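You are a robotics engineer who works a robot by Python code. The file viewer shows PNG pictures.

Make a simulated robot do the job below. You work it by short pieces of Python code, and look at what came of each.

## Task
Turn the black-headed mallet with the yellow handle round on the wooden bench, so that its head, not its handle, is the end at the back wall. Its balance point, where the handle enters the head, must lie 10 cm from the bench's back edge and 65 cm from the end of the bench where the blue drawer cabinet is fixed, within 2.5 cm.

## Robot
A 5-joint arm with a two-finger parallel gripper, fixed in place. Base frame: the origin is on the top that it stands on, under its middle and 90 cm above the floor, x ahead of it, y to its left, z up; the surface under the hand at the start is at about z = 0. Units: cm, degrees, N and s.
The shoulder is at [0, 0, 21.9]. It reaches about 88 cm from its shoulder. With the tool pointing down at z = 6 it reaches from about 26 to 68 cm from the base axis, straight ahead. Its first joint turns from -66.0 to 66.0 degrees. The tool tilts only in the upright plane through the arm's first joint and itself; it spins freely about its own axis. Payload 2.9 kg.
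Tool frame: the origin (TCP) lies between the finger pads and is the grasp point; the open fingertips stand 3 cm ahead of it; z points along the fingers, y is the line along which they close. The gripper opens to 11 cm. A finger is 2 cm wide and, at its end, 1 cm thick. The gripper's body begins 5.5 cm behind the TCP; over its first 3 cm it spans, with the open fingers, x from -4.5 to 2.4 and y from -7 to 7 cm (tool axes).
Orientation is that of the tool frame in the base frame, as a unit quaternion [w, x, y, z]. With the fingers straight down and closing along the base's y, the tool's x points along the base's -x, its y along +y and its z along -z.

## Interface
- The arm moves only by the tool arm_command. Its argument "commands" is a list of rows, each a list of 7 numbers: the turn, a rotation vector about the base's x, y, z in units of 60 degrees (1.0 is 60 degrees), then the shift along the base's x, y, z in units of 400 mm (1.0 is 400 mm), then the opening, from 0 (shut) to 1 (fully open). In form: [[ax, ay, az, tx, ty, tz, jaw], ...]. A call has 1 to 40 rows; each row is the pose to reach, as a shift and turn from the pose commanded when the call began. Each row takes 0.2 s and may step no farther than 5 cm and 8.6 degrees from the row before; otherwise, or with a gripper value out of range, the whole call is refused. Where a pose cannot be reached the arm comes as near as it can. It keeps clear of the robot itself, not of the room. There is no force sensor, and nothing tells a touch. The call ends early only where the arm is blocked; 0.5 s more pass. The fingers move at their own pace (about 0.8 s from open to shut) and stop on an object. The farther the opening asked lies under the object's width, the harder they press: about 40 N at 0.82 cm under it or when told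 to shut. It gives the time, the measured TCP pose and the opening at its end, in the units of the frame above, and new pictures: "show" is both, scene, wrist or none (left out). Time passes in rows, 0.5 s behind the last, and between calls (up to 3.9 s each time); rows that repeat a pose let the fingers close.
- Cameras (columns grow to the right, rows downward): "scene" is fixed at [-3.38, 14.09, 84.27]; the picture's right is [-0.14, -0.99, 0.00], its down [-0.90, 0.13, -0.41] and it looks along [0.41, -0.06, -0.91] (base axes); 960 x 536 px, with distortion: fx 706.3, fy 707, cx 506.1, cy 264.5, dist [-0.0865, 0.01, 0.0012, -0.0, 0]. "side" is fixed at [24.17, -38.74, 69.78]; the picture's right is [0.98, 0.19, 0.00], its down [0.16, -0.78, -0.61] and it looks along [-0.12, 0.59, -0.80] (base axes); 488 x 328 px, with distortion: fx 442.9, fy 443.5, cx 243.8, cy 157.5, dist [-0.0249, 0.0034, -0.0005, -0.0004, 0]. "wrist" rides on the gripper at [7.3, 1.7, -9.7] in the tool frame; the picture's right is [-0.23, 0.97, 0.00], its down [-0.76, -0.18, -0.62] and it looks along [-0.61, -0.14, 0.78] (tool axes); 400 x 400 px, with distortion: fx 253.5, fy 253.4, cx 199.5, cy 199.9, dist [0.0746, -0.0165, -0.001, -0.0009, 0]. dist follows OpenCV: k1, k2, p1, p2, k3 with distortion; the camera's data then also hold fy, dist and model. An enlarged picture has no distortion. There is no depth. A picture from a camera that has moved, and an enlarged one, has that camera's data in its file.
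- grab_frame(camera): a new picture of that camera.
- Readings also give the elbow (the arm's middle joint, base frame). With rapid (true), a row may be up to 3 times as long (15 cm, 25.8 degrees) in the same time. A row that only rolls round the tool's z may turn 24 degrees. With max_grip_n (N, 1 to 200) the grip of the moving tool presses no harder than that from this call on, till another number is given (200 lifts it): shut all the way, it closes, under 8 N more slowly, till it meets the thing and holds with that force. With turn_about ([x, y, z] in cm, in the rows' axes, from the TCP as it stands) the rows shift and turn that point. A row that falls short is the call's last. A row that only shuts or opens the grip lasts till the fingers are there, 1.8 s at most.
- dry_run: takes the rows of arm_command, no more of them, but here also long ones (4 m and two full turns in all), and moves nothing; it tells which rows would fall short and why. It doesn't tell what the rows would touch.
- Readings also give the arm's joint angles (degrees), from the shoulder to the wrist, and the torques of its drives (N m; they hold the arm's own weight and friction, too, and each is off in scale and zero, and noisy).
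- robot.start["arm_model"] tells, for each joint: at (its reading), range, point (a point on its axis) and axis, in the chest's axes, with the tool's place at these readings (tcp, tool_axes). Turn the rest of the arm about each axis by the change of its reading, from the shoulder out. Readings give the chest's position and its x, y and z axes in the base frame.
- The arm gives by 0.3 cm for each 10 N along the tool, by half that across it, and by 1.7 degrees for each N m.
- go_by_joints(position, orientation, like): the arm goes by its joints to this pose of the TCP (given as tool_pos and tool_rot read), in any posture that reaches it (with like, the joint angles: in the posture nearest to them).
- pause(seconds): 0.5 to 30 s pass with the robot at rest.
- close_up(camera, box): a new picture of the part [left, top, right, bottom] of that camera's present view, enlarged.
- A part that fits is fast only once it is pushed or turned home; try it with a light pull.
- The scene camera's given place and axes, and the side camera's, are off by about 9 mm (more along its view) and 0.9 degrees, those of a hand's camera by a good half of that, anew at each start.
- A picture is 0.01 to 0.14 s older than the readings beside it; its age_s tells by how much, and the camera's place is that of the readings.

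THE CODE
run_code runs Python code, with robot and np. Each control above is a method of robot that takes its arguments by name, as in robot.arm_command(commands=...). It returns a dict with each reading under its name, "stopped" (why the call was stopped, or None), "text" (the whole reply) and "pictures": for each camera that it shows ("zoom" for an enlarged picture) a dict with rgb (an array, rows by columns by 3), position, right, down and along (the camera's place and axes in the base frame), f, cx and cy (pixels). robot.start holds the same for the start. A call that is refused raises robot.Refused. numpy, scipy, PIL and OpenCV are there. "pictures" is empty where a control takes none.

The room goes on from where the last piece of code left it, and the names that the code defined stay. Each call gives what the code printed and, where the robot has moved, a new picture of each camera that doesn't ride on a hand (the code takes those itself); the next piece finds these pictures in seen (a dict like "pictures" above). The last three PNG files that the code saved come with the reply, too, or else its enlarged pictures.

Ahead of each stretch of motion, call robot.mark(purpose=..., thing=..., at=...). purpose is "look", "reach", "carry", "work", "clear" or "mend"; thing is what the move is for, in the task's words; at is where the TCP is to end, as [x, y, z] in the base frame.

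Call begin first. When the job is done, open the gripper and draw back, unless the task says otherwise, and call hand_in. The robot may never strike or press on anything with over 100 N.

Request:
begin()

```text
The code runs in /workdir/runs/start0.
clock: 0.0
tool_pos: [37.1, -1.38, 26.33]
tool_rot: [0.0, 0.0, 1.0, 0.0]
width: 11.01
joint angles: [2.1, 2.2, 0.0, 108.4, 0.0, 69.4, -2.1]
joint torques: [-0.31, -7.24, -0.39, -5.5, -0.07, -0.01, -0.08]
elbow: [4.06, -0.12, 55.91]
chest position: [0.02, -0.01, 21.99]
chest axes: [[1.0, -0.0002, 0.0], [0.0002, 1.0, 0.0], [0.0, 0.0, 1.0]]
at 0 s; pictures: scene, side
```

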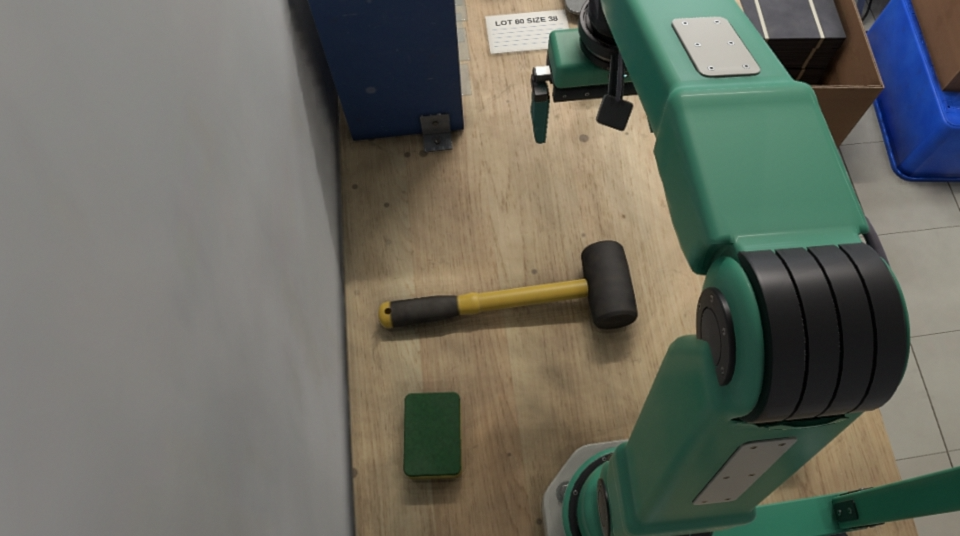

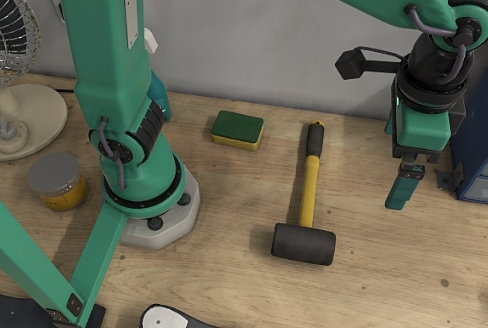

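```python
import json
s=robot.start
print(s.keys())
print(s['text'] if 'text' in s else '')
print(s['arm_model'])
for k,p in s['pictures'].items():
    print(k,{a:(b if a!='rgb' else b.shape) for a,b in p.items()})
from PIL import Image
w=robot.grab_frame(camera='wrist')
print(w['text'])
p=w['pictures']['wrist']
print({a:(b if a!='rgb' else b.shape) for a,b in p.items()})
Image.fromarray(p['rgb']).resize((800,800),Image.LANCZOS).save('w0.png')
Image.fromarray(s['pictures']['scene']['rgb']).resize((1920,1072),Image.LANCZOS).save('s0.png')
Image.fromarray(s['pictures']['side']['rgb']).resize((1464,984),Image.LANCZOS).save('d0.png')
```

```text
dict_keys(['stopped', 'text', 'clock', 'tool_pos', 'tool_rot', 'width', 'joint angles', 'joint torques', 'elbow', 'chest position', 'chest axes', 'pictures', 'arm_model'])
clock: 0.0
tool_pos: [37.1, -1.38, 26.33]
tool_rot: [0.0, 0.0, 1.0, 0.0]
width: 11.01
joint angles: [2.1, 2.2, 0.0, 108.4, 0.0, 69.4, -2.1]
joint torques: [-0.31, -7.24, -0.39, -5.5, -0.07, -0.01, -0.08]
elbow: [4.06, -0.12, 55.91]
chest position: [0.02, -0.01, 21.99]
chest axes: [[1.0, -0.0002, 0.0], [0.0002, 1.0, 0.0], [0.0, 0.0, 1.0]]
{'at': [2.06, 2.24, 0.0, 108.38, 0.0, 69.37, -2.06], 'range': [[-64.0, 64.0], [-84.0, 118.0], [0.0, 0.0], [2.0, 147.0], [0.0, 0.0], [-107.0, 124.0], [-172.0, 172.0]], 'point': [[0.0, 0.0, -11.9], [0.0, 0.0, 0.0], [0.4, -0.01, 10.19], [4.23, -0.15, 33.86], [15.43, -0.56, 32.75], [37.06, -1.33, 24.61], [37.06, -1.33, 18.01]], 'axis': [[0.0, 0.0, -1.0], [0.036, 0.9994, 0.0], [0.0, 0.0, 0.0], [0.036, 0.9994, 0.0], [0.0, 0.0, 0.0], [0.036, 0.9994, 0.0], [0.0001, 0.0, -1.0]], 'slides': [False, False, False, False, False, False, False], 'tcp': [37.06, -1.33, 4.51], 'tool_axes': [[-1.0, 0.0, -0.0001], [0.0, 1.0, 0.0], [0.0001, 0.0, -1.0]]}
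scene {'position': array([-3.38, 14.09, 84.27]), 'right': array([-0.1392, -0.9903,  0.    ]), 'down': array([-0.9032,  0.127 , -0.4099]), 'along': array([ 0.4059, -0.0571, -0.9121]), 'f': 706.3, 'cx': 506.1, 'cy': 264.5, 'fy': 707.0, 'dist': array([-0.0865,  0.01  ,  0.0012, -0.    ,  0.    ]), 'model': 'radial', 'age_s': 0.071, 'rgb': (536, 960, 3)}
wrist {'position': array([29.89,  0.32, 36.3 ]), 'right': array([ 2.267e-01,  9.740e-01, -1.000e-04]), 'down': array([ 0.7623, -0.1774,  0.6225]), 'along': array([ 0.6062, -0.1412, -0.7827]), 'f': 253.5, 'cx': 199.5, 'cy': 199.9, 'fy': 253.4, 'dist': array([ 0.0746, -0.0165, -0.001 , -0.0009,  0.    ]), 'model': 'radial', 'age_s': 0.033, 'rgb': (400, 400, 3)}
side {'position': array([ 24.17, -38.74,  69.78]), 'right': array([0.9808, 0.1949, 0.    ]), 'down': array([ 0.1551, -0.7808, -0.6052]), 'along': array([-0.118 ,  0.5936, -0.796 ]), 'f': 442.9, 'cx': 243.8, 'cy': 157.5, 'fy': 443.5, 'dist': array([-0.0249,  0.0034, -0.0005, -0.0004,  0.    ]), 'model': 'radial', 'age_s': 0.07, 'rgb': (328, 488, 3)}
taken
{'position': array([29.89,  0.32, 36.3 ]), 'right': array([ 2.267e-01,  9.740e-01, -1.000e-04]), 'down': array([ 0.7623, -0.1774,  0.6225]), 'along': array([ 0.6062, -0.1412, -0.7827]), 'f': 253.5, 'cx': 199.5, 'cy': 199.9, 'fy': 253.4, 'dist': array([ 0.0746, -0.0165, -0.001 , -0.0009,  0.    ]), 'model': 'radial', 'age_s': 0.033, 'rgb': (400, 400, 3)}
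at 0 s; pictures: w0.png, s0.png, d0.png
```

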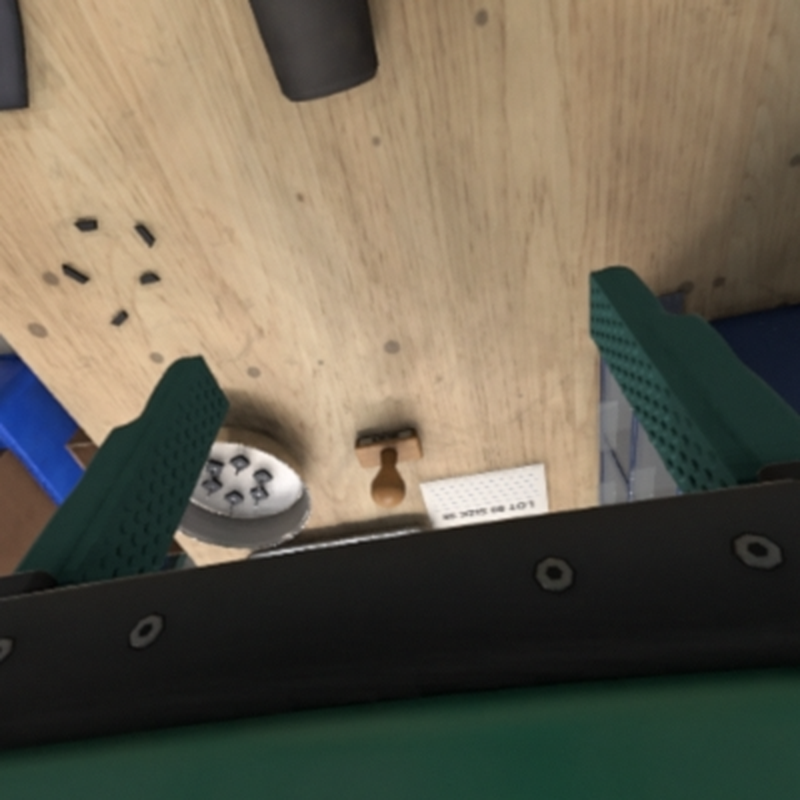

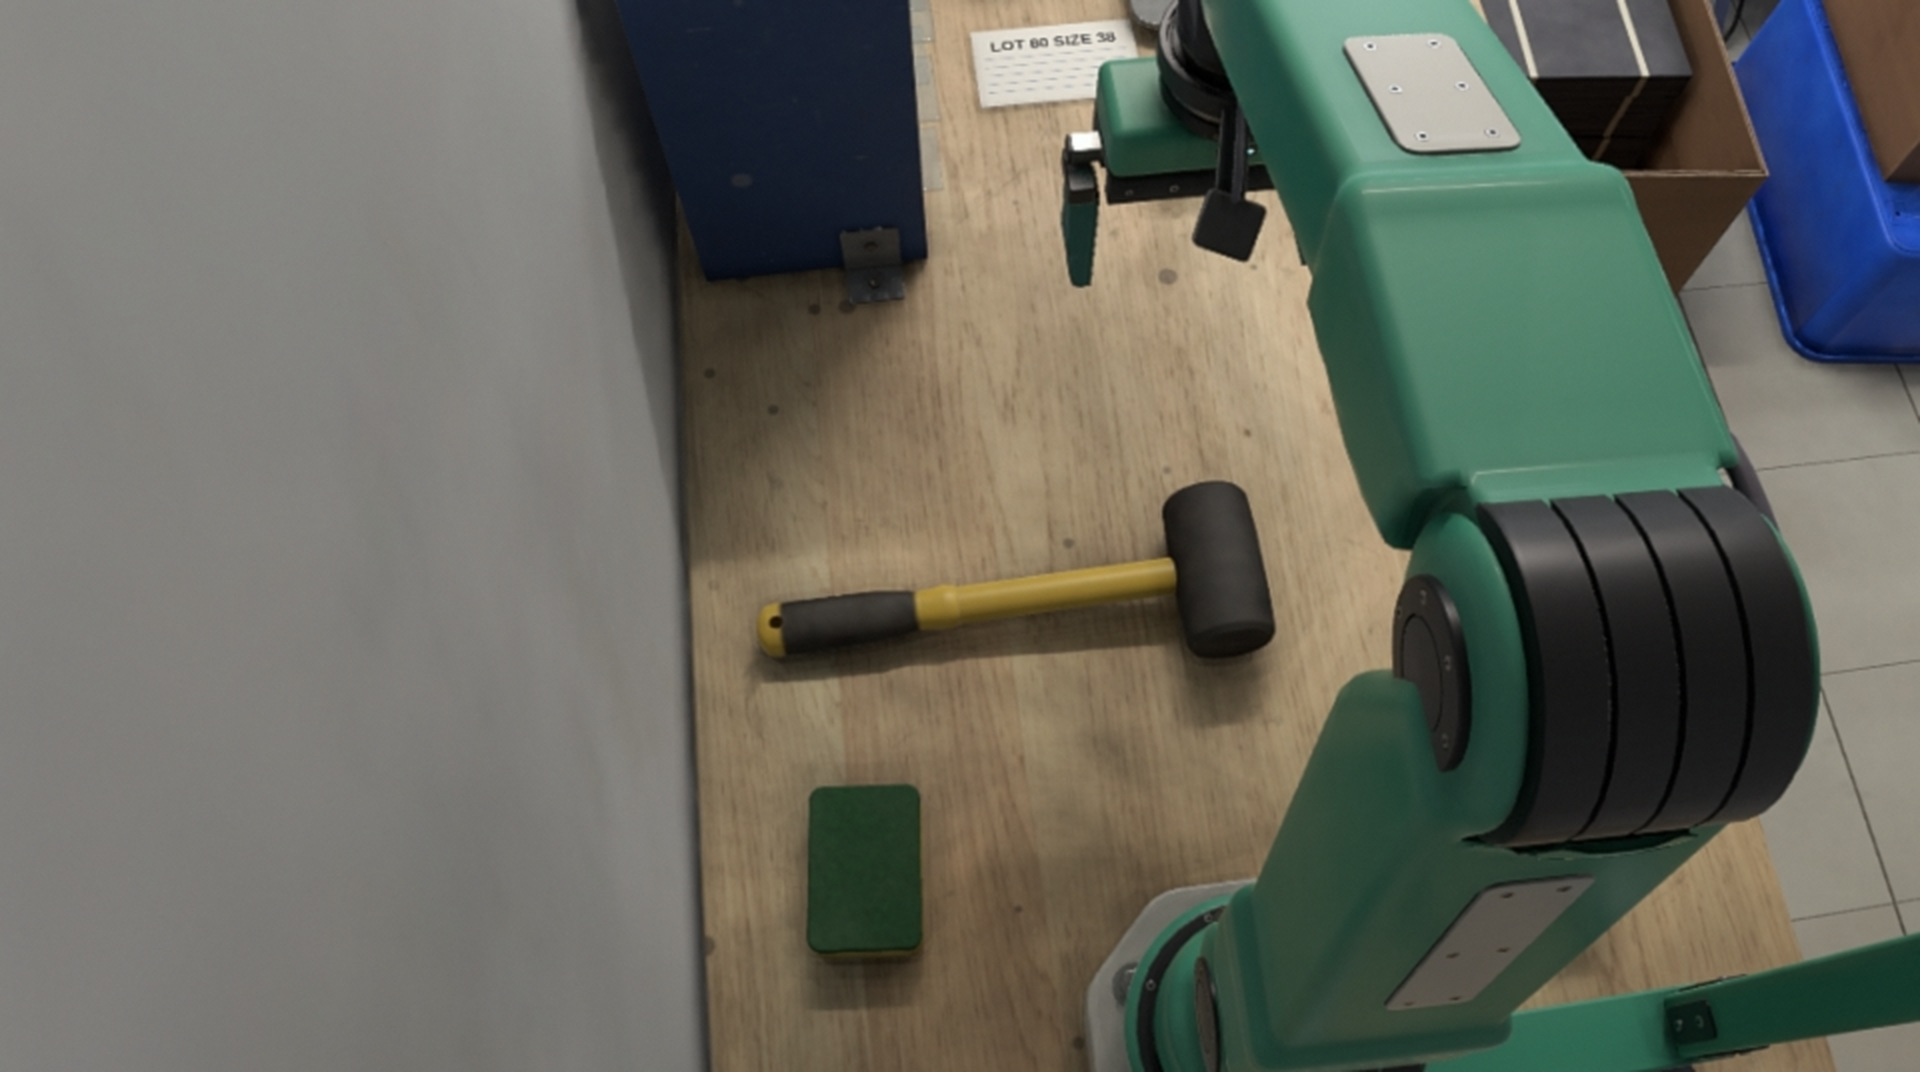

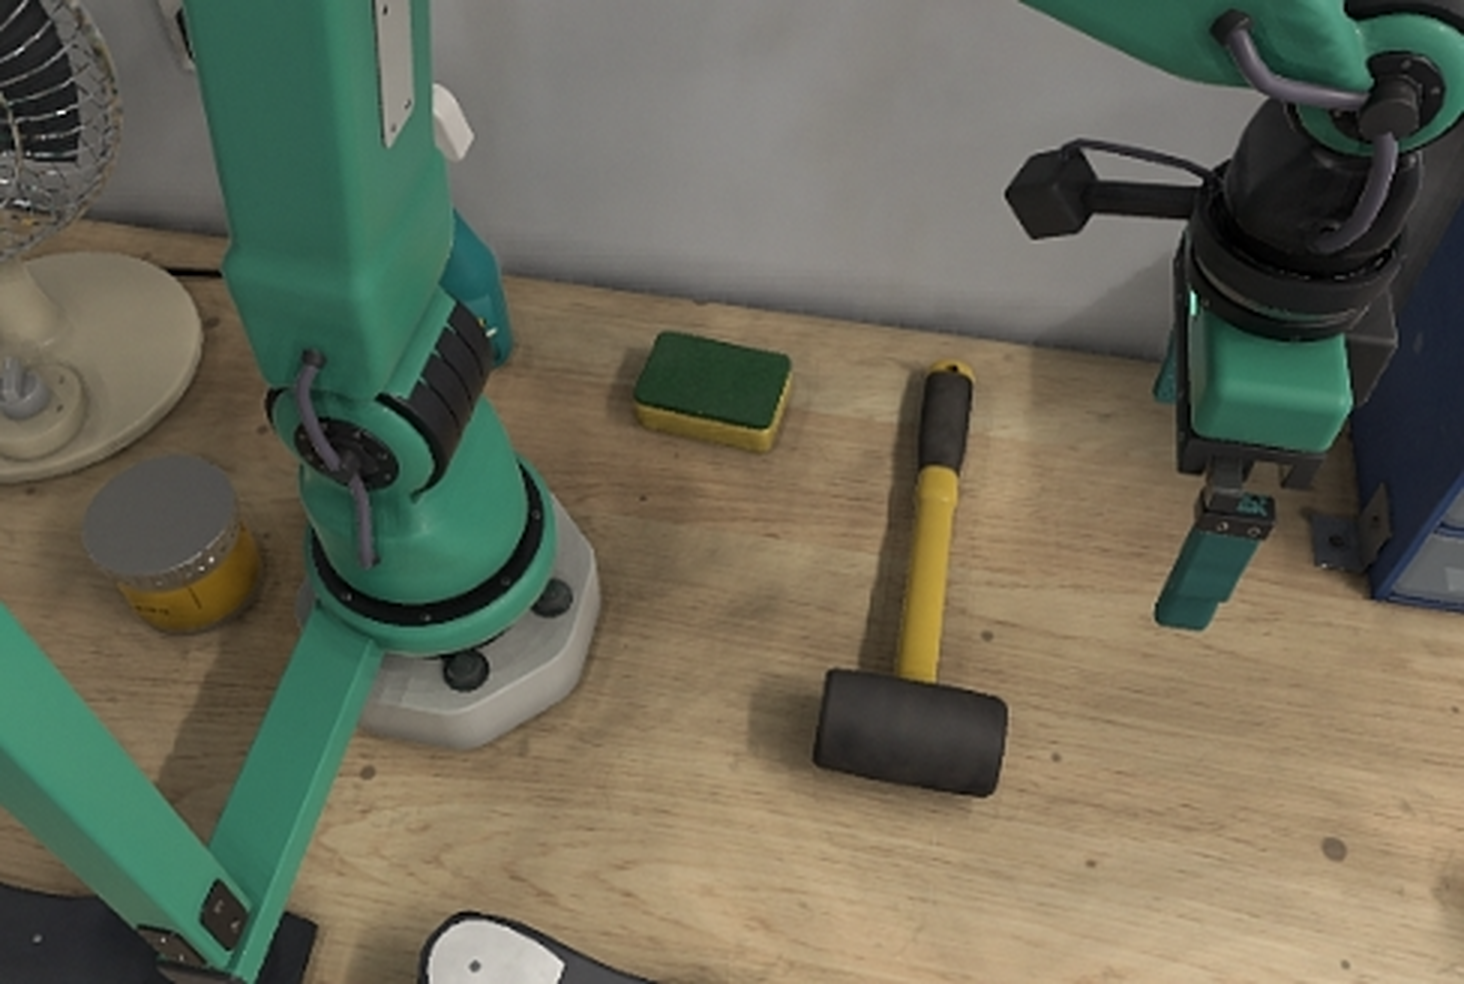

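```python
import cv2
from scipy.spatial.transform import Rotation as R
def ray(p,u,v):
    K=np.array([[p['f'],0,p['cx']],[0,p.get('fy',p['f']),p['cy']],[0,0,1]])
    d=np.array(p.get('dist',np.zeros(5)),float) if p.get('dist') is not None else np.zeros(5)
    xy=cv2.undistortPointsIter(np.array([[[u,v]]],float),K,d,None,None,(cv2.TERM_CRITERIA_COUNT|cv2.TERM_CRITERIA_EPS,50,1e-9))[0,0]
    r=np.array(p['along'])+xy[0]*np.array(p['right'])+xy[1]*np.array(p['down'])
    return r/np.linalg.norm(r)
def bp(p,u,v,z=0):
    r=ray(p,u,v);o=np.array(p['position'])
    return o+r*(z-o[2])/r[2]
def proj(p,X):
    X=np.atleast_2d(np.array(X,float))-np.array(p['position'])
    c=np.stack([X@np.array(p['right']),X@np.array(p['down']),X@np.array(p['along'])],1)
    K=np.array([[p['f'],0,p['cx']],[0,p.get('fy',p['f']),p['cy']],[0,0,1]])
    d=np.array(p.get('dist',np.zeros(5)),float) if p.get('dist') is not None else np.zeros(5)
    return cv2.projectPoints(c,np.zeros(3),np.zeros(3),K,d)[0][:,0]
def tri(obs):
    A=np.zeros((3,3));b=np.zeros(3)
    for p,u,v in obs:
        r=ray(p,u,v);M=np.eye(3)-np.outer(r,r);A+=M;b+=M@np.array(p['position'])
    X=np.linalg.solve(A,b)
    return X,[np.linalg.norm(np.cross(X-np.array(p['position']),ray(p,u,v))) for p,u,v in obs]
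def ortho(p,x0,x1,y0,y1,sc=8,z=0):
    xs=np.arange(x0,x1,1/sc);ys=np.arange(y1,y0,-1/sc)
    X,Y=np.meshgrid(xs,ys)
    P=np.stack([X.ravel(),Y.ravel(),np.full(X.size,z)],1)
    uv=proj(p,P).astype(np.float32)
    c=(P-np.array(p['position']))
    dep=c@np.array(p['along']); rr=np.hypot(c@np.array(p['right']),c@np.array(p['down']))/np.maximum(dep,1e-6)
    uv[(dep<=0)|(rr>1.3)]=-10
    im=cv2.remap(p['rgb'],uv[:,0].reshape(X.shape),uv[:,1].reshape(X.shape),cv2.INTER_CUBIC)
    im=np.ascontiguousarray(im)
    for x in range(int(np.ceil(x0/10))*10,int(x1),10):
        cv2.line(im,(int((x-x0)*sc),0),(int((x-x0)*sc),im.shape[0]),(255,255,0),1);cv2.putText(im,str(x),(int((x-x0)*sc)+2,12),0,0.45,(255,0,0),1)
    for y in range(int(np.ceil(y0/10))*10,int(y1),10):
        cv2.line(im,(0,int((y1-y)*sc)),(im.shape[1],int((y1-y)*sc)),(255,255,0),1);cv2.putText(im,str(y),(2,int((y1-y)*sc)-2),0,0.45,(255,0,0),1)
    return im
S0=s['pictures']['scene'];D0=s['pictures']['side'];W0=p
np.set_printoptions(precision=2,suppress=True)
Image.fromarray(ortho(S0,-30,110,-50,50,9)).save('os.png')
Image.fromarray(ortho(D0,-30,110,-50,50,9)).save('od.png')
Image.fromarray(ortho(W0,-30,130,-50,50,9)).save('ow.png')
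```

```text
at 0 s; pictures: os.png, od.png, ow.png
```

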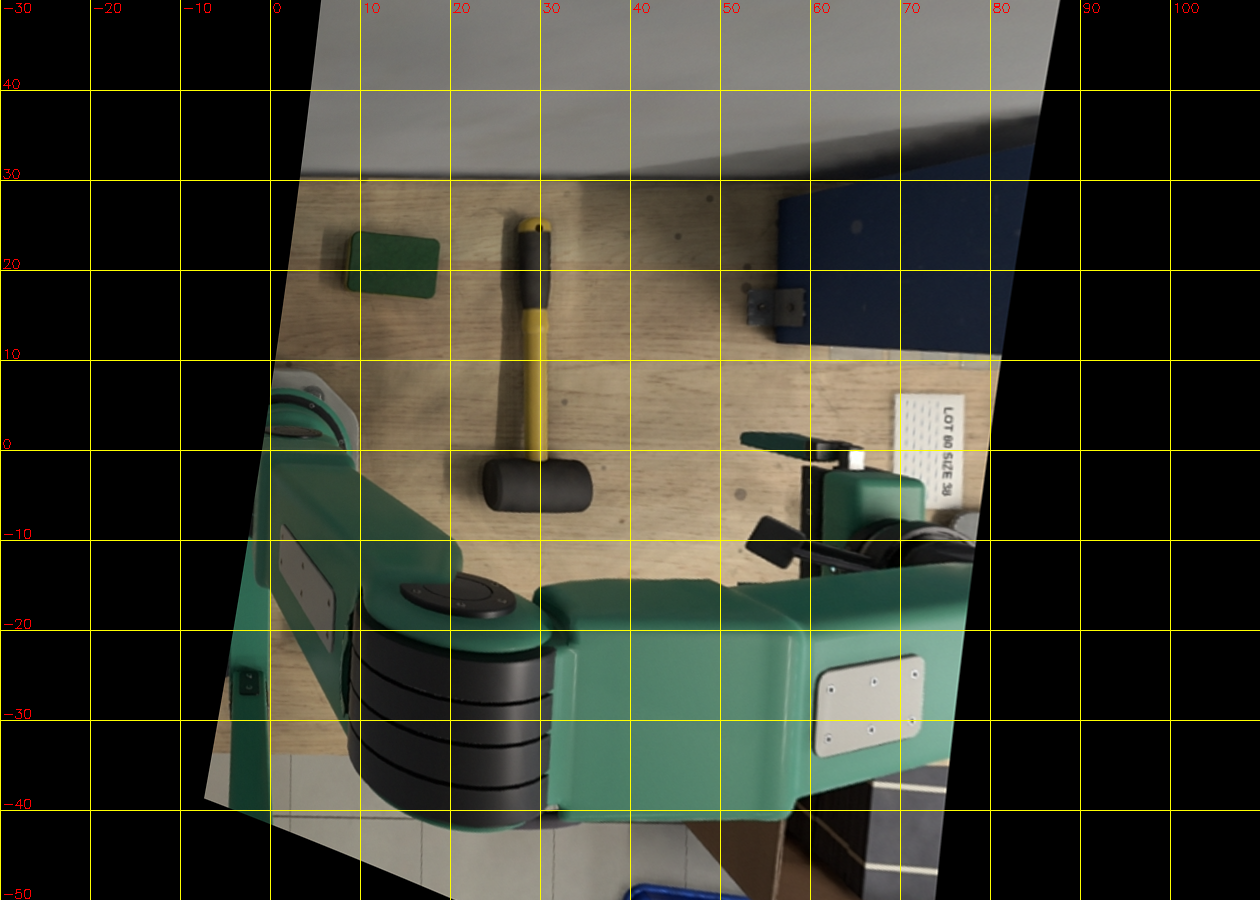

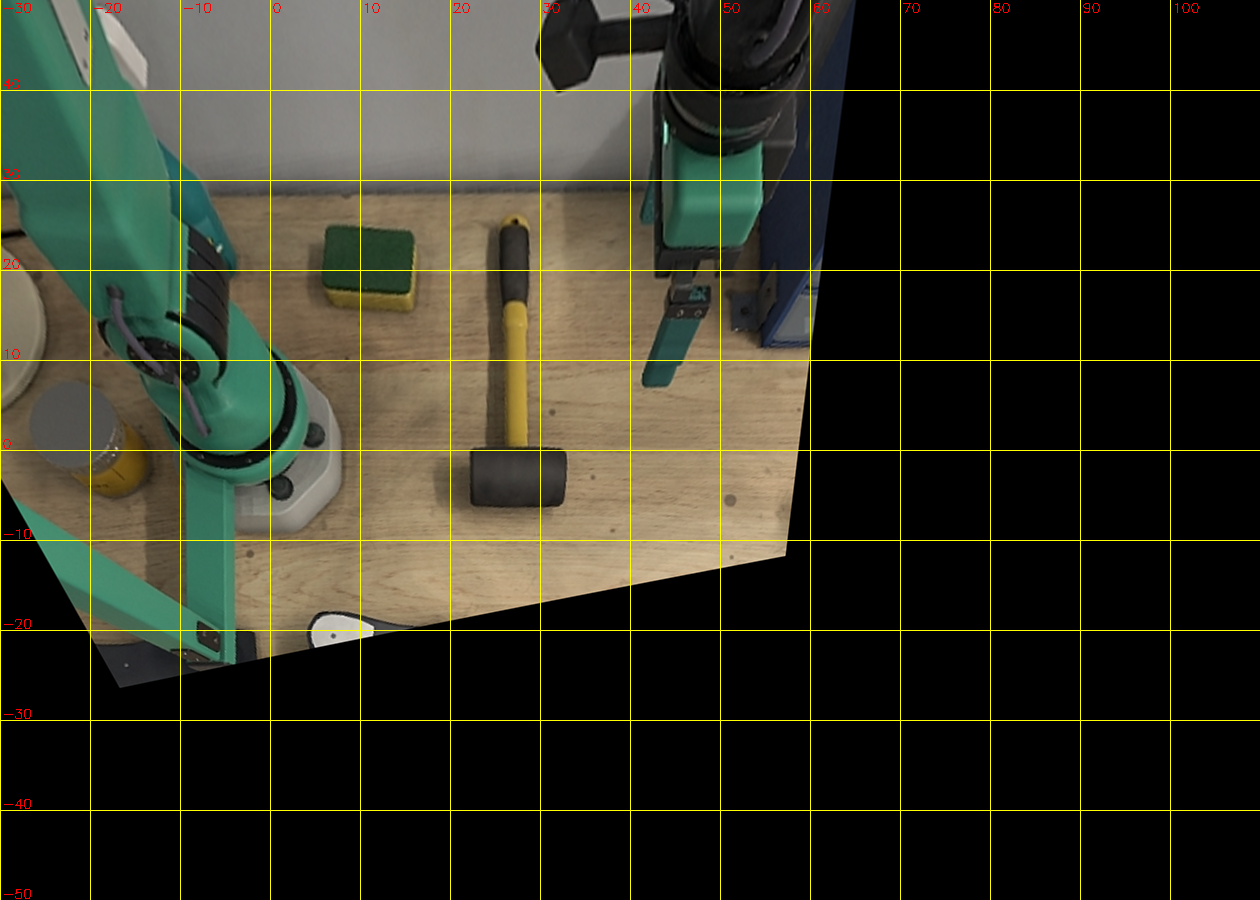

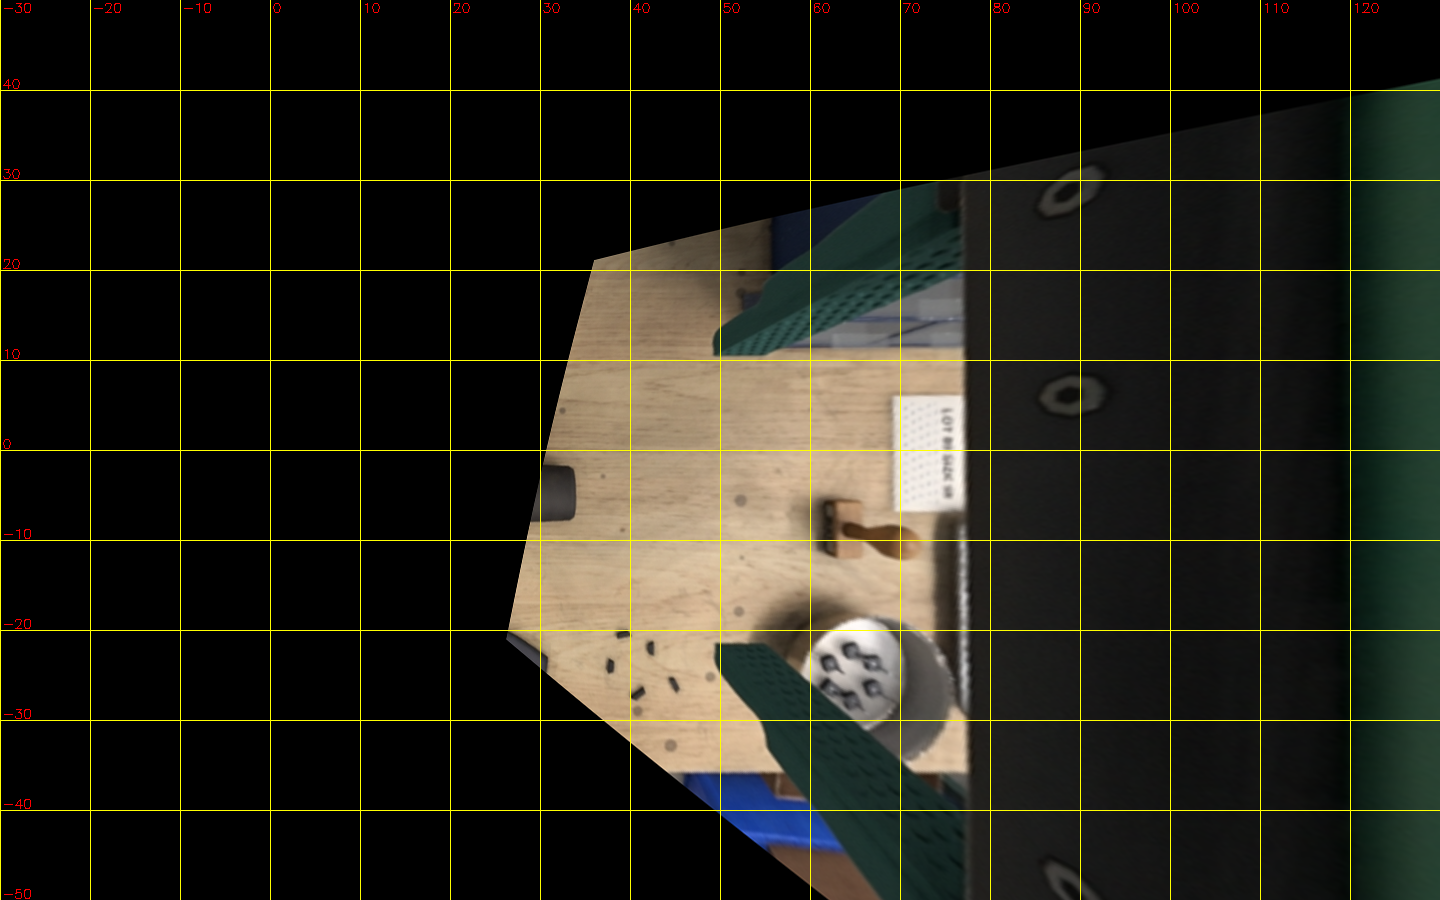

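```python
Z={}
def cu(name,cam,box):
    r=robot.close_up(camera=cam,box=box);q=r['pictures']['zoom'];Z[name]=q
    print(name,{a:(b if a!='rgb' else b.shape) for a,b in q.items()})
    Image.fromarray(q['rgb']).save(name+'.png');return q
cu('s_mal','scene',[360,200,660,368])
cu('d_mal','side',[230,100,400,280])
cu('d_hand','side',[320,20,488,220])
```

```text
s_mal {'position': array([-3.38, 14.09, 84.27]), 'right': array([-0.14, -0.99,  0.  ]), 'down': array([-0.9 ,  0.13, -0.41]), 'along': array([ 0.41, -0.06, -0.91]), 'f': 2247.9, 'cx': 467.4, 'cy': 206.5, 'age_s': 0.071, 'rgb': (538, 960, 3)}
d_mal {'position': array([ 24.17, -38.74,  69.78]), 'right': array([0.98, 0.19, 0.  ]), 'down': array([ 0.16, -0.78, -0.61]), 'along': array([-0.12,  0.59, -0.8 ]), 'f': 802.8, 'cx': 114.0, 'cy': 104.3, 'age_s': 0.07, 'rgb': (327, 488, 3)}
d_hand {'position': array([ 24.17, -38.74,  69.78]), 'right': array([0.98, 0.19, 0.  ]), 'down': array([ 0.16, -0.78, -0.61]), 'along': array([-0.12,  0.59, -0.8 ]), 'f': 719.5, 'cx': 66.4, 'cy': 225.0, 'age_s': 0.07, 'rgb': (327, 488, 3)}
at 0 s; pictures: s_mal.png, d_mal.png, d_hand.png
```

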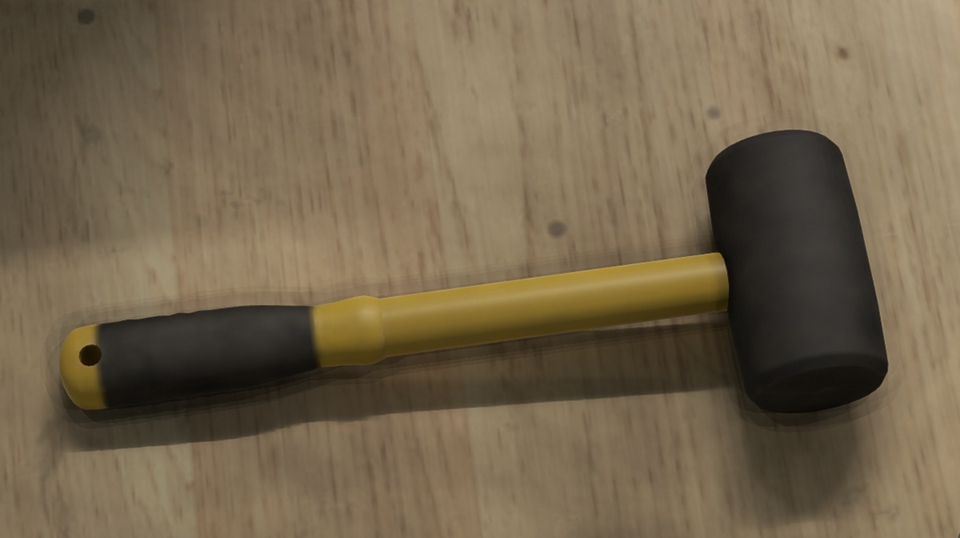

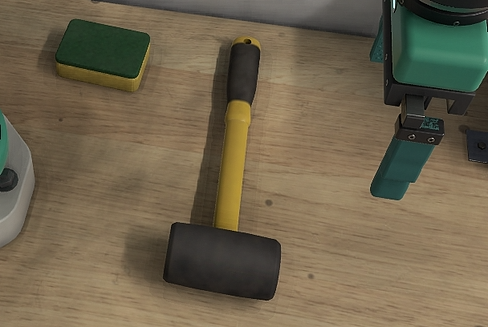

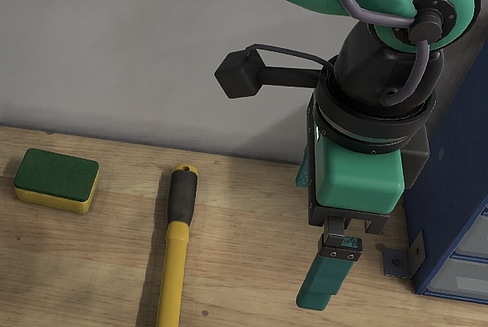

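```python
cu('s_hand','scene',[480,0,720,160])
cu('s_mid','scene',[330,90,690,330])
cu('w_a','wrist',[0,0,400,300])
```

```text
s_hand {'position': array([-3.38, 14.09, 84.27]), 'right': array([-0.14, -0.99,  0.  ]), 'down': array([-0.9 ,  0.13, -0.41]), 'along': array([ 0.41, -0.06, -0.91]), 'f': 2293.3, 'cx': 168.0, 'cy': 877.3, 'age_s': 0.071, 'rgb': (538, 960, 3)}
s_mid {'position': array([-3.38, 14.09, 84.27]), 'right': array([-0.14, -0.99,  0.  ]), 'down': array([-0.9 ,  0.13, -0.41]), 'along': array([ 0.41, -0.06, -0.91]), 'f': 1567.0, 'cx': 471.1, 'cy': 391.5, 'age_s': 0.071, 'rgb': (538, 960, 3)}
w_a {'position': array([29.89,  0.32, 36.3 ]), 'right': array([ 0.23,  0.97, -0.  ]), 'down': array([ 0.76, -0.18,  0.62]), 'along': array([ 0.61, -0.14, -0.78]), 'f': 263.6, 'cx': 199.0, 'cy': 202.1, 'age_s': 0.033, 'rgb': (400, 400, 3)}
at 0 s; pictures: s_hand.png, s_mid.png, w_a.png
```

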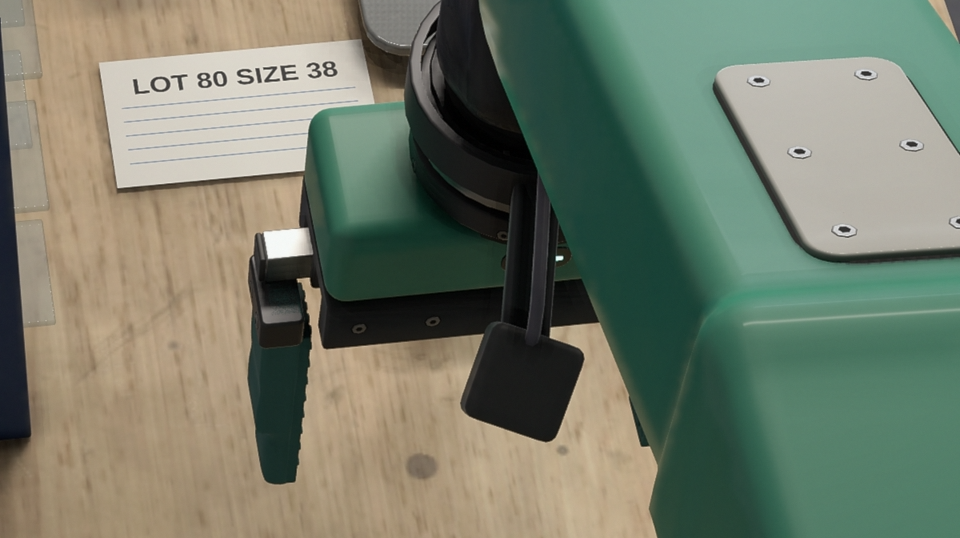

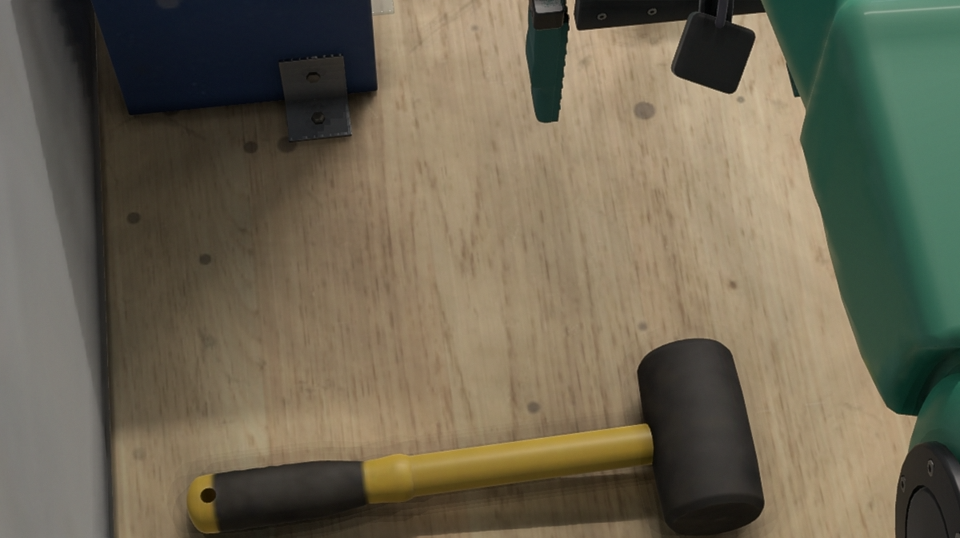

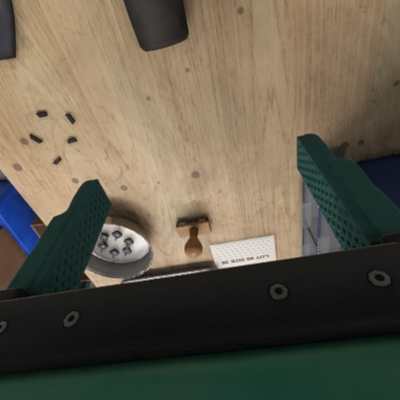

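```python
print('cam housing',tri([(Z['s_hand'],522,382),(Z['d_hand'],238,73)]))
print('cam outer corner',tri([(Z['s_hand'],550,441),(Z['d_hand'],214,73)]))
print('hole',tri([(Z['s_mal'],90,354),(Z['d_mal'],248,42)]))
print('entry',bp(Z['s_mal'],724,283,2.8),bp(Z['d_mal'],226,236,2.8))
print('head',tri([(Z['s_mal'],797,271),(Z['d_mal'],223,261)]))
print('spot',bp(Z['s_mal'],556,229),bp(Z['d_mal'],268.5,203))
R0=R.from_quat([0,1,0,0])
def ori(pos,yaw,tilt=0):
    a=np.arctan2(pos[1],pos[0])
    ax=np.array([np.sin(a),-np.cos(a),0])
    return R.from_rotvec(ax*np.radians(tilt))*R.from_euler('z',yaw,degrees=True)*R0
cmd={'p':np.array([37.1,-1.38,26.33]),'R':R0}
def rows_of(poses):
    out=[]
    for P,Rr,j in poses:
        out.append(list((Rr*cmd['R'].inv()).as_rotvec()/np.radians(60))+list((np.array(P)-cmd['p'])/40)+[float(j)])
    return [[float(v) for v in r] for r in out]
def mj(t): return 10*t**3-15*t**4+6*t**5
def ease(t): return 0.5-0.5*np.cos(np.pi*t)
def poses_of(states): return [(np.array(q[:3]),ori(q[:3],q[3],q[4]),q[5]) for q in states]
def chk(poses):
    pp,rp=cmd['p'],cmd['R'];m=0;a=0
    for P,Rr,j in poses:
        m=max(m,np.linalg.norm(P-pp));a=max(a,np.degrees((Rr*rp.inv()).magnitude()));pp,rp=P,Rr
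    return len(poses),round(m,2),round(a,2)
def go(states,**kw):
    poses=poses_of(states);print(chk(poses))
    r=robot.arm_command(commands=rows_of(poses),**kw)
    cmd['p'],cmd['R']=poses[-1][0],poses[-1][1];cmd['s']=np.array(states[-1],float)
    print(r['text']);return r
def dry(states):
    poses=poses_of(states);print(chk(poses));print(robot.dry_run(commands=rows_of(poses))['text'])
cmd['s']=np.array([37.1,-1.38,26.33,0,0,1.0])
def lin(a,b,n): 
    a=np.array(a,float);b=np.array(b,float);return [a+(b-a)*ease(i/n) for i in range(1,n+1)]
look=[60,-3,35,8,20,1.0]
dry(lin(cmd['s'],look,9))
Rl=ori(look[:3],8,20);print(Rl.as_matrix(), np.array(look[:3])+Rl.apply([7.3,1.7,-9.7]))
```

```text
cam housing (array([28.71,  0.54, 37.64]), [np.float64(0.6194112623415908), np.float64(0.6194112623415927)])
cam outer corner (array([27.06,  0.21, 37.58]), [np.float64(0.5316300346190855), np.float64(0.5316300346190852)])
hole (array([28.03, 23.97,  2.14]), [np.float64(0.9537886405268359), np.float64(0.9537886405268333)])
entry [28.23 -0.5   2.8 ] [27.48 -1.88  2.8 ]
head (array([28.05, -3.79,  2.07]), [np.float64(0.5773893459930266), np.float64(0.577389345993036)])
spot [32.62  5.36  0.  ] [31.37  4.16  0.  ]
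(9, np.float64(4.26), np.float64(3.74))
every row is in reach
[[-0.93 -0.13  0.34]
 [-0.14  0.99 -0.02]
 [-0.34 -0.06 -0.94]] [49.67 -2.19 41.55]
at 0 s; pictures: scene, side
```

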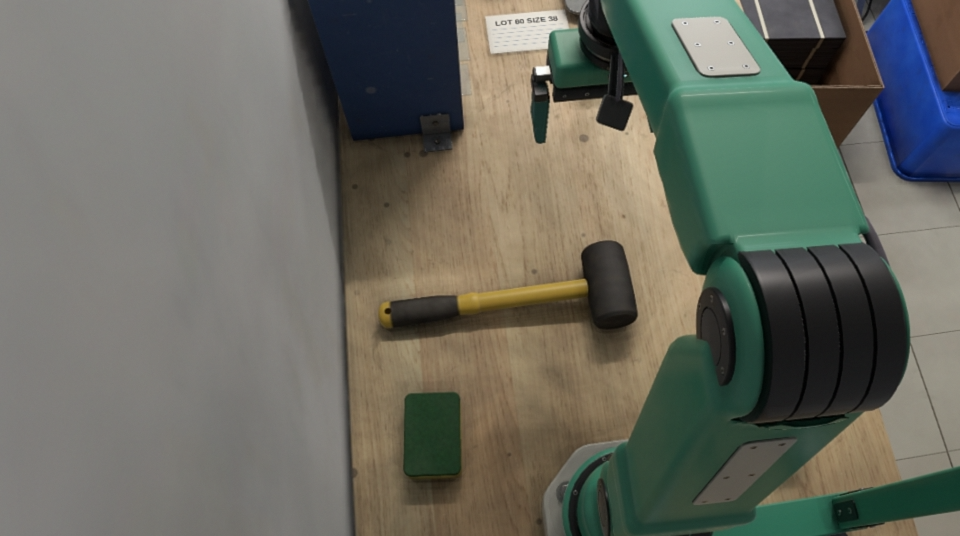

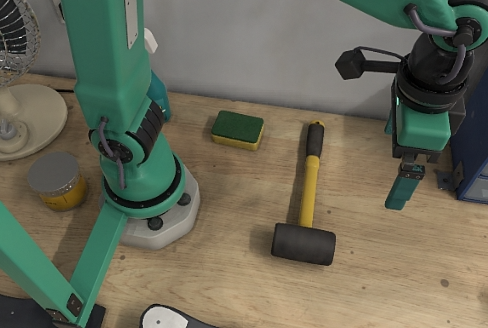

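```python
robot.mark(purpose='look',thing='the end of the bench where the blue drawer cabinet is fixed',at=look[:3])
r1=go(lin(cmd['s'],look,9))
W1=robot.grab_frame(camera='wrist')['pictures']['wrist']
Image.fromarray(W1['rgb']).resize((1000,1000),Image.LANCZOS).save('w1.png')
Image.fromarray(ortho(W1,30,140,-50,50,10)).save('ow1.png')
print({a:b for a,b in W1.items() if a!='rgb'})
```

```text
(9, np.float64(4.26), np.float64(3.74))
clock: 2.4
tool_pos: [59.9, -2.95, 35.22]
tool_rot: [0.171, -0.07, 0.983, -0.02]
width: 11.01
joint angles: [2.8, 29.4, 0.0, 58.7, 0.0, 71.9, -10.9]
joint torques: [-0.17, -12.64, -0.35, -6.25, -0.05, -0.48, -0.12]
elbow: [18.97, -1.0, 50.05]
joints allow a turn about the tool's z of: [180.0, -160.0]
chest position: [0.02, -0.01, 21.99]
chest axes: [[1.0, 0.0, 0.0], [0.0, 1.0, 0.0], [0.0, 0.0, 1.0]]
{'position': array([49.66, -2.28, 41.88]), 'right': array([0.09, 1.  , 0.01]), 'down': array([ 0.52, -0.06,  0.85]), 'along': array([ 0.85, -0.07, -0.52]), 'f': 253.5, 'cx': 199.5, 'cy': 199.9, 'fy': 253.4, 'dist': array([ 0.07, -0.02, -0.  , -0.  ,  0.  ]), 'model': 'radial', 'age_s': 0.024}
at 2 s; pictures: scene, side, w1.png, ow1.png
```

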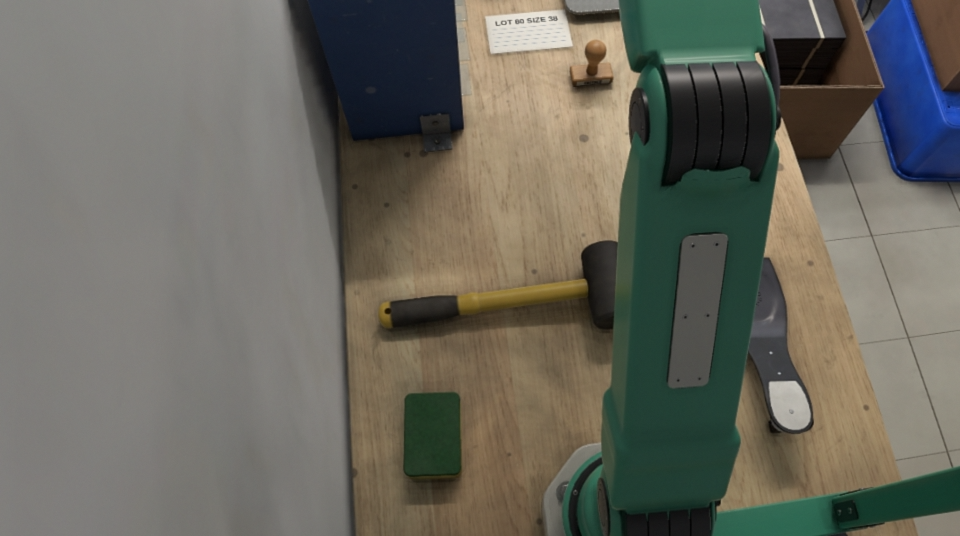

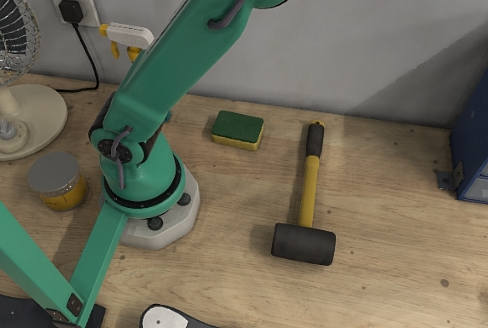

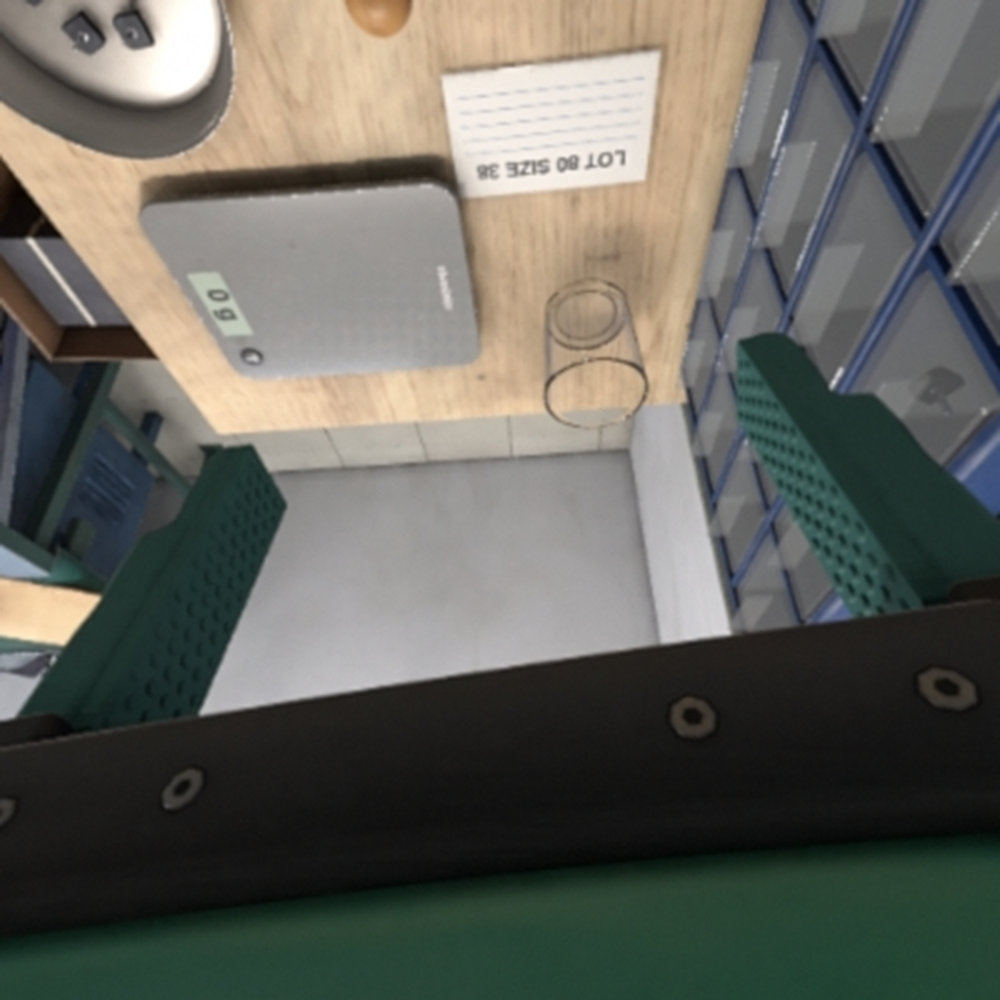

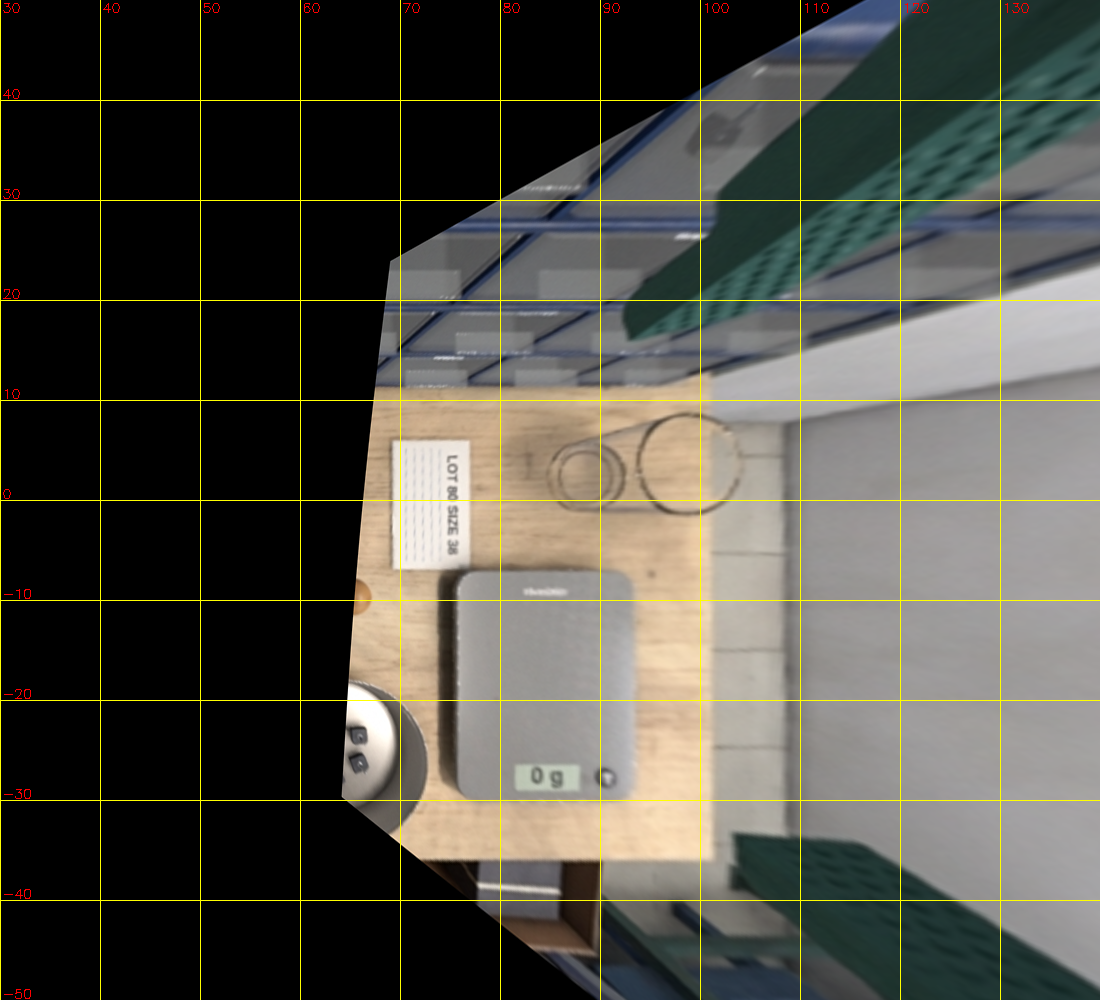

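```python
S1=seen['scene'];D1=seen['side']
cu('w1_card','wrist',[160,0,280,120])
cu('w1_end','wrist',[70,60,290,280])
cu('s_card','scene',[440,0,680,160])
```

```text
w1_card {'position': array([49.66, -2.28, 41.88]), 'right': array([0.09, 1.  , 0.01]), 'down': array([ 0.52, -0.06,  0.85]), 'along': array([ 0.85, -0.07, -0.52]), 'f': 855.6, 'cx': 131.9, 'cy': 656.0, 'age_s': 0.024, 'rgb': (400, 400, 3)}
w1_end {'position': array([49.66, -2.28, 41.88]), 'right': array([0.09, 1.  , 0.01]), 'down': array([ 0.52, -0.06,  0.85]), 'along': array([ 0.85, -0.07, -0.52]), 'f': 468.2, 'cx': 234.3, 'cy': 252.8, 'age_s': 0.024, 'rgb': (400, 400, 3)}
s_card {'position': array([-3.38, 14.09, 84.27]), 'right': array([-0.14, -0.99,  0.  ]), 'down': array([-0.9 ,  0.13, -0.41]), 'along': array([ 0.41, -0.06, -0.91]), 'f': 2305.8, 'cx': 300.1, 'cy': 879.4, 'age_s': 0.095, 'rgb': (538, 960, 3)}
at 2 s; pictures: w1_card.png, w1_end.png, s_card.png
```

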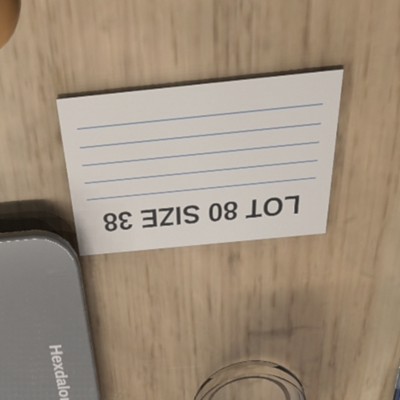

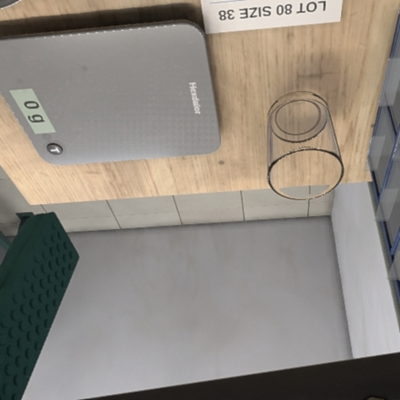

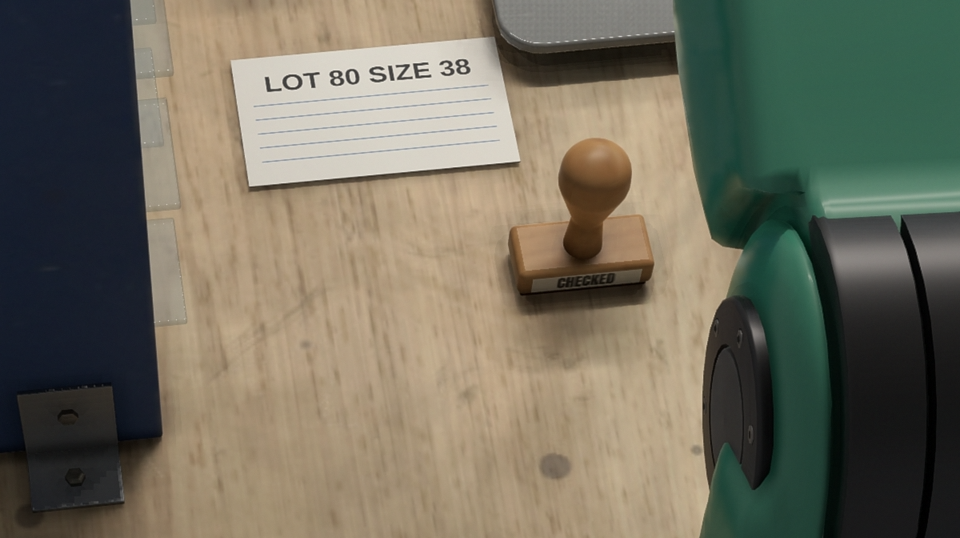

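```python
cu('d_back','side',[290,90,488,222])
cu('d_front','side',[300,195,488,328])
cu('s_back','scene',[300,140,500,340])
```

```text
d_back {'position': array([ 24.17, -38.74,  69.78]), 'right': array([0.98, 0.19, 0.  ]), 'down': array([ 0.16, -0.78, -0.61]), 'along': array([-0.12,  0.59, -0.8 ]), 'f': 1080.0, 'cx': -112.9, 'cy': 167.2, 'age_s': 0.094, 'rgb': (327, 488, 3)}
d_front {'position': array([ 24.17, -38.74,  69.78]), 'right': array([0.98, 0.19, 0.  ]), 'down': array([ 0.16, -0.78, -0.61]), 'along': array([-0.12,  0.59, -0.8 ]), 'f': 1075.0, 'cx': -124.3, 'cy': -91.0, 'age_s': 0.094, 'rgb': (327, 488, 3)}
s_back {'position': array([-3.38, 14.09, 84.27]), 'right': array([-0.14, -0.99,  0.  ]), 'down': array([-0.9 ,  0.13, -0.41]), 'along': array([ 0.41, -0.06, -0.91]), 'f': 1882.6, 'cx': 765.7, 'cy': 335.1, 'age_s': 0.095, 'rgb': (538, 960, 3)}
at 2 s; pictures: d_back.png, d_front.png, s_back.png
```

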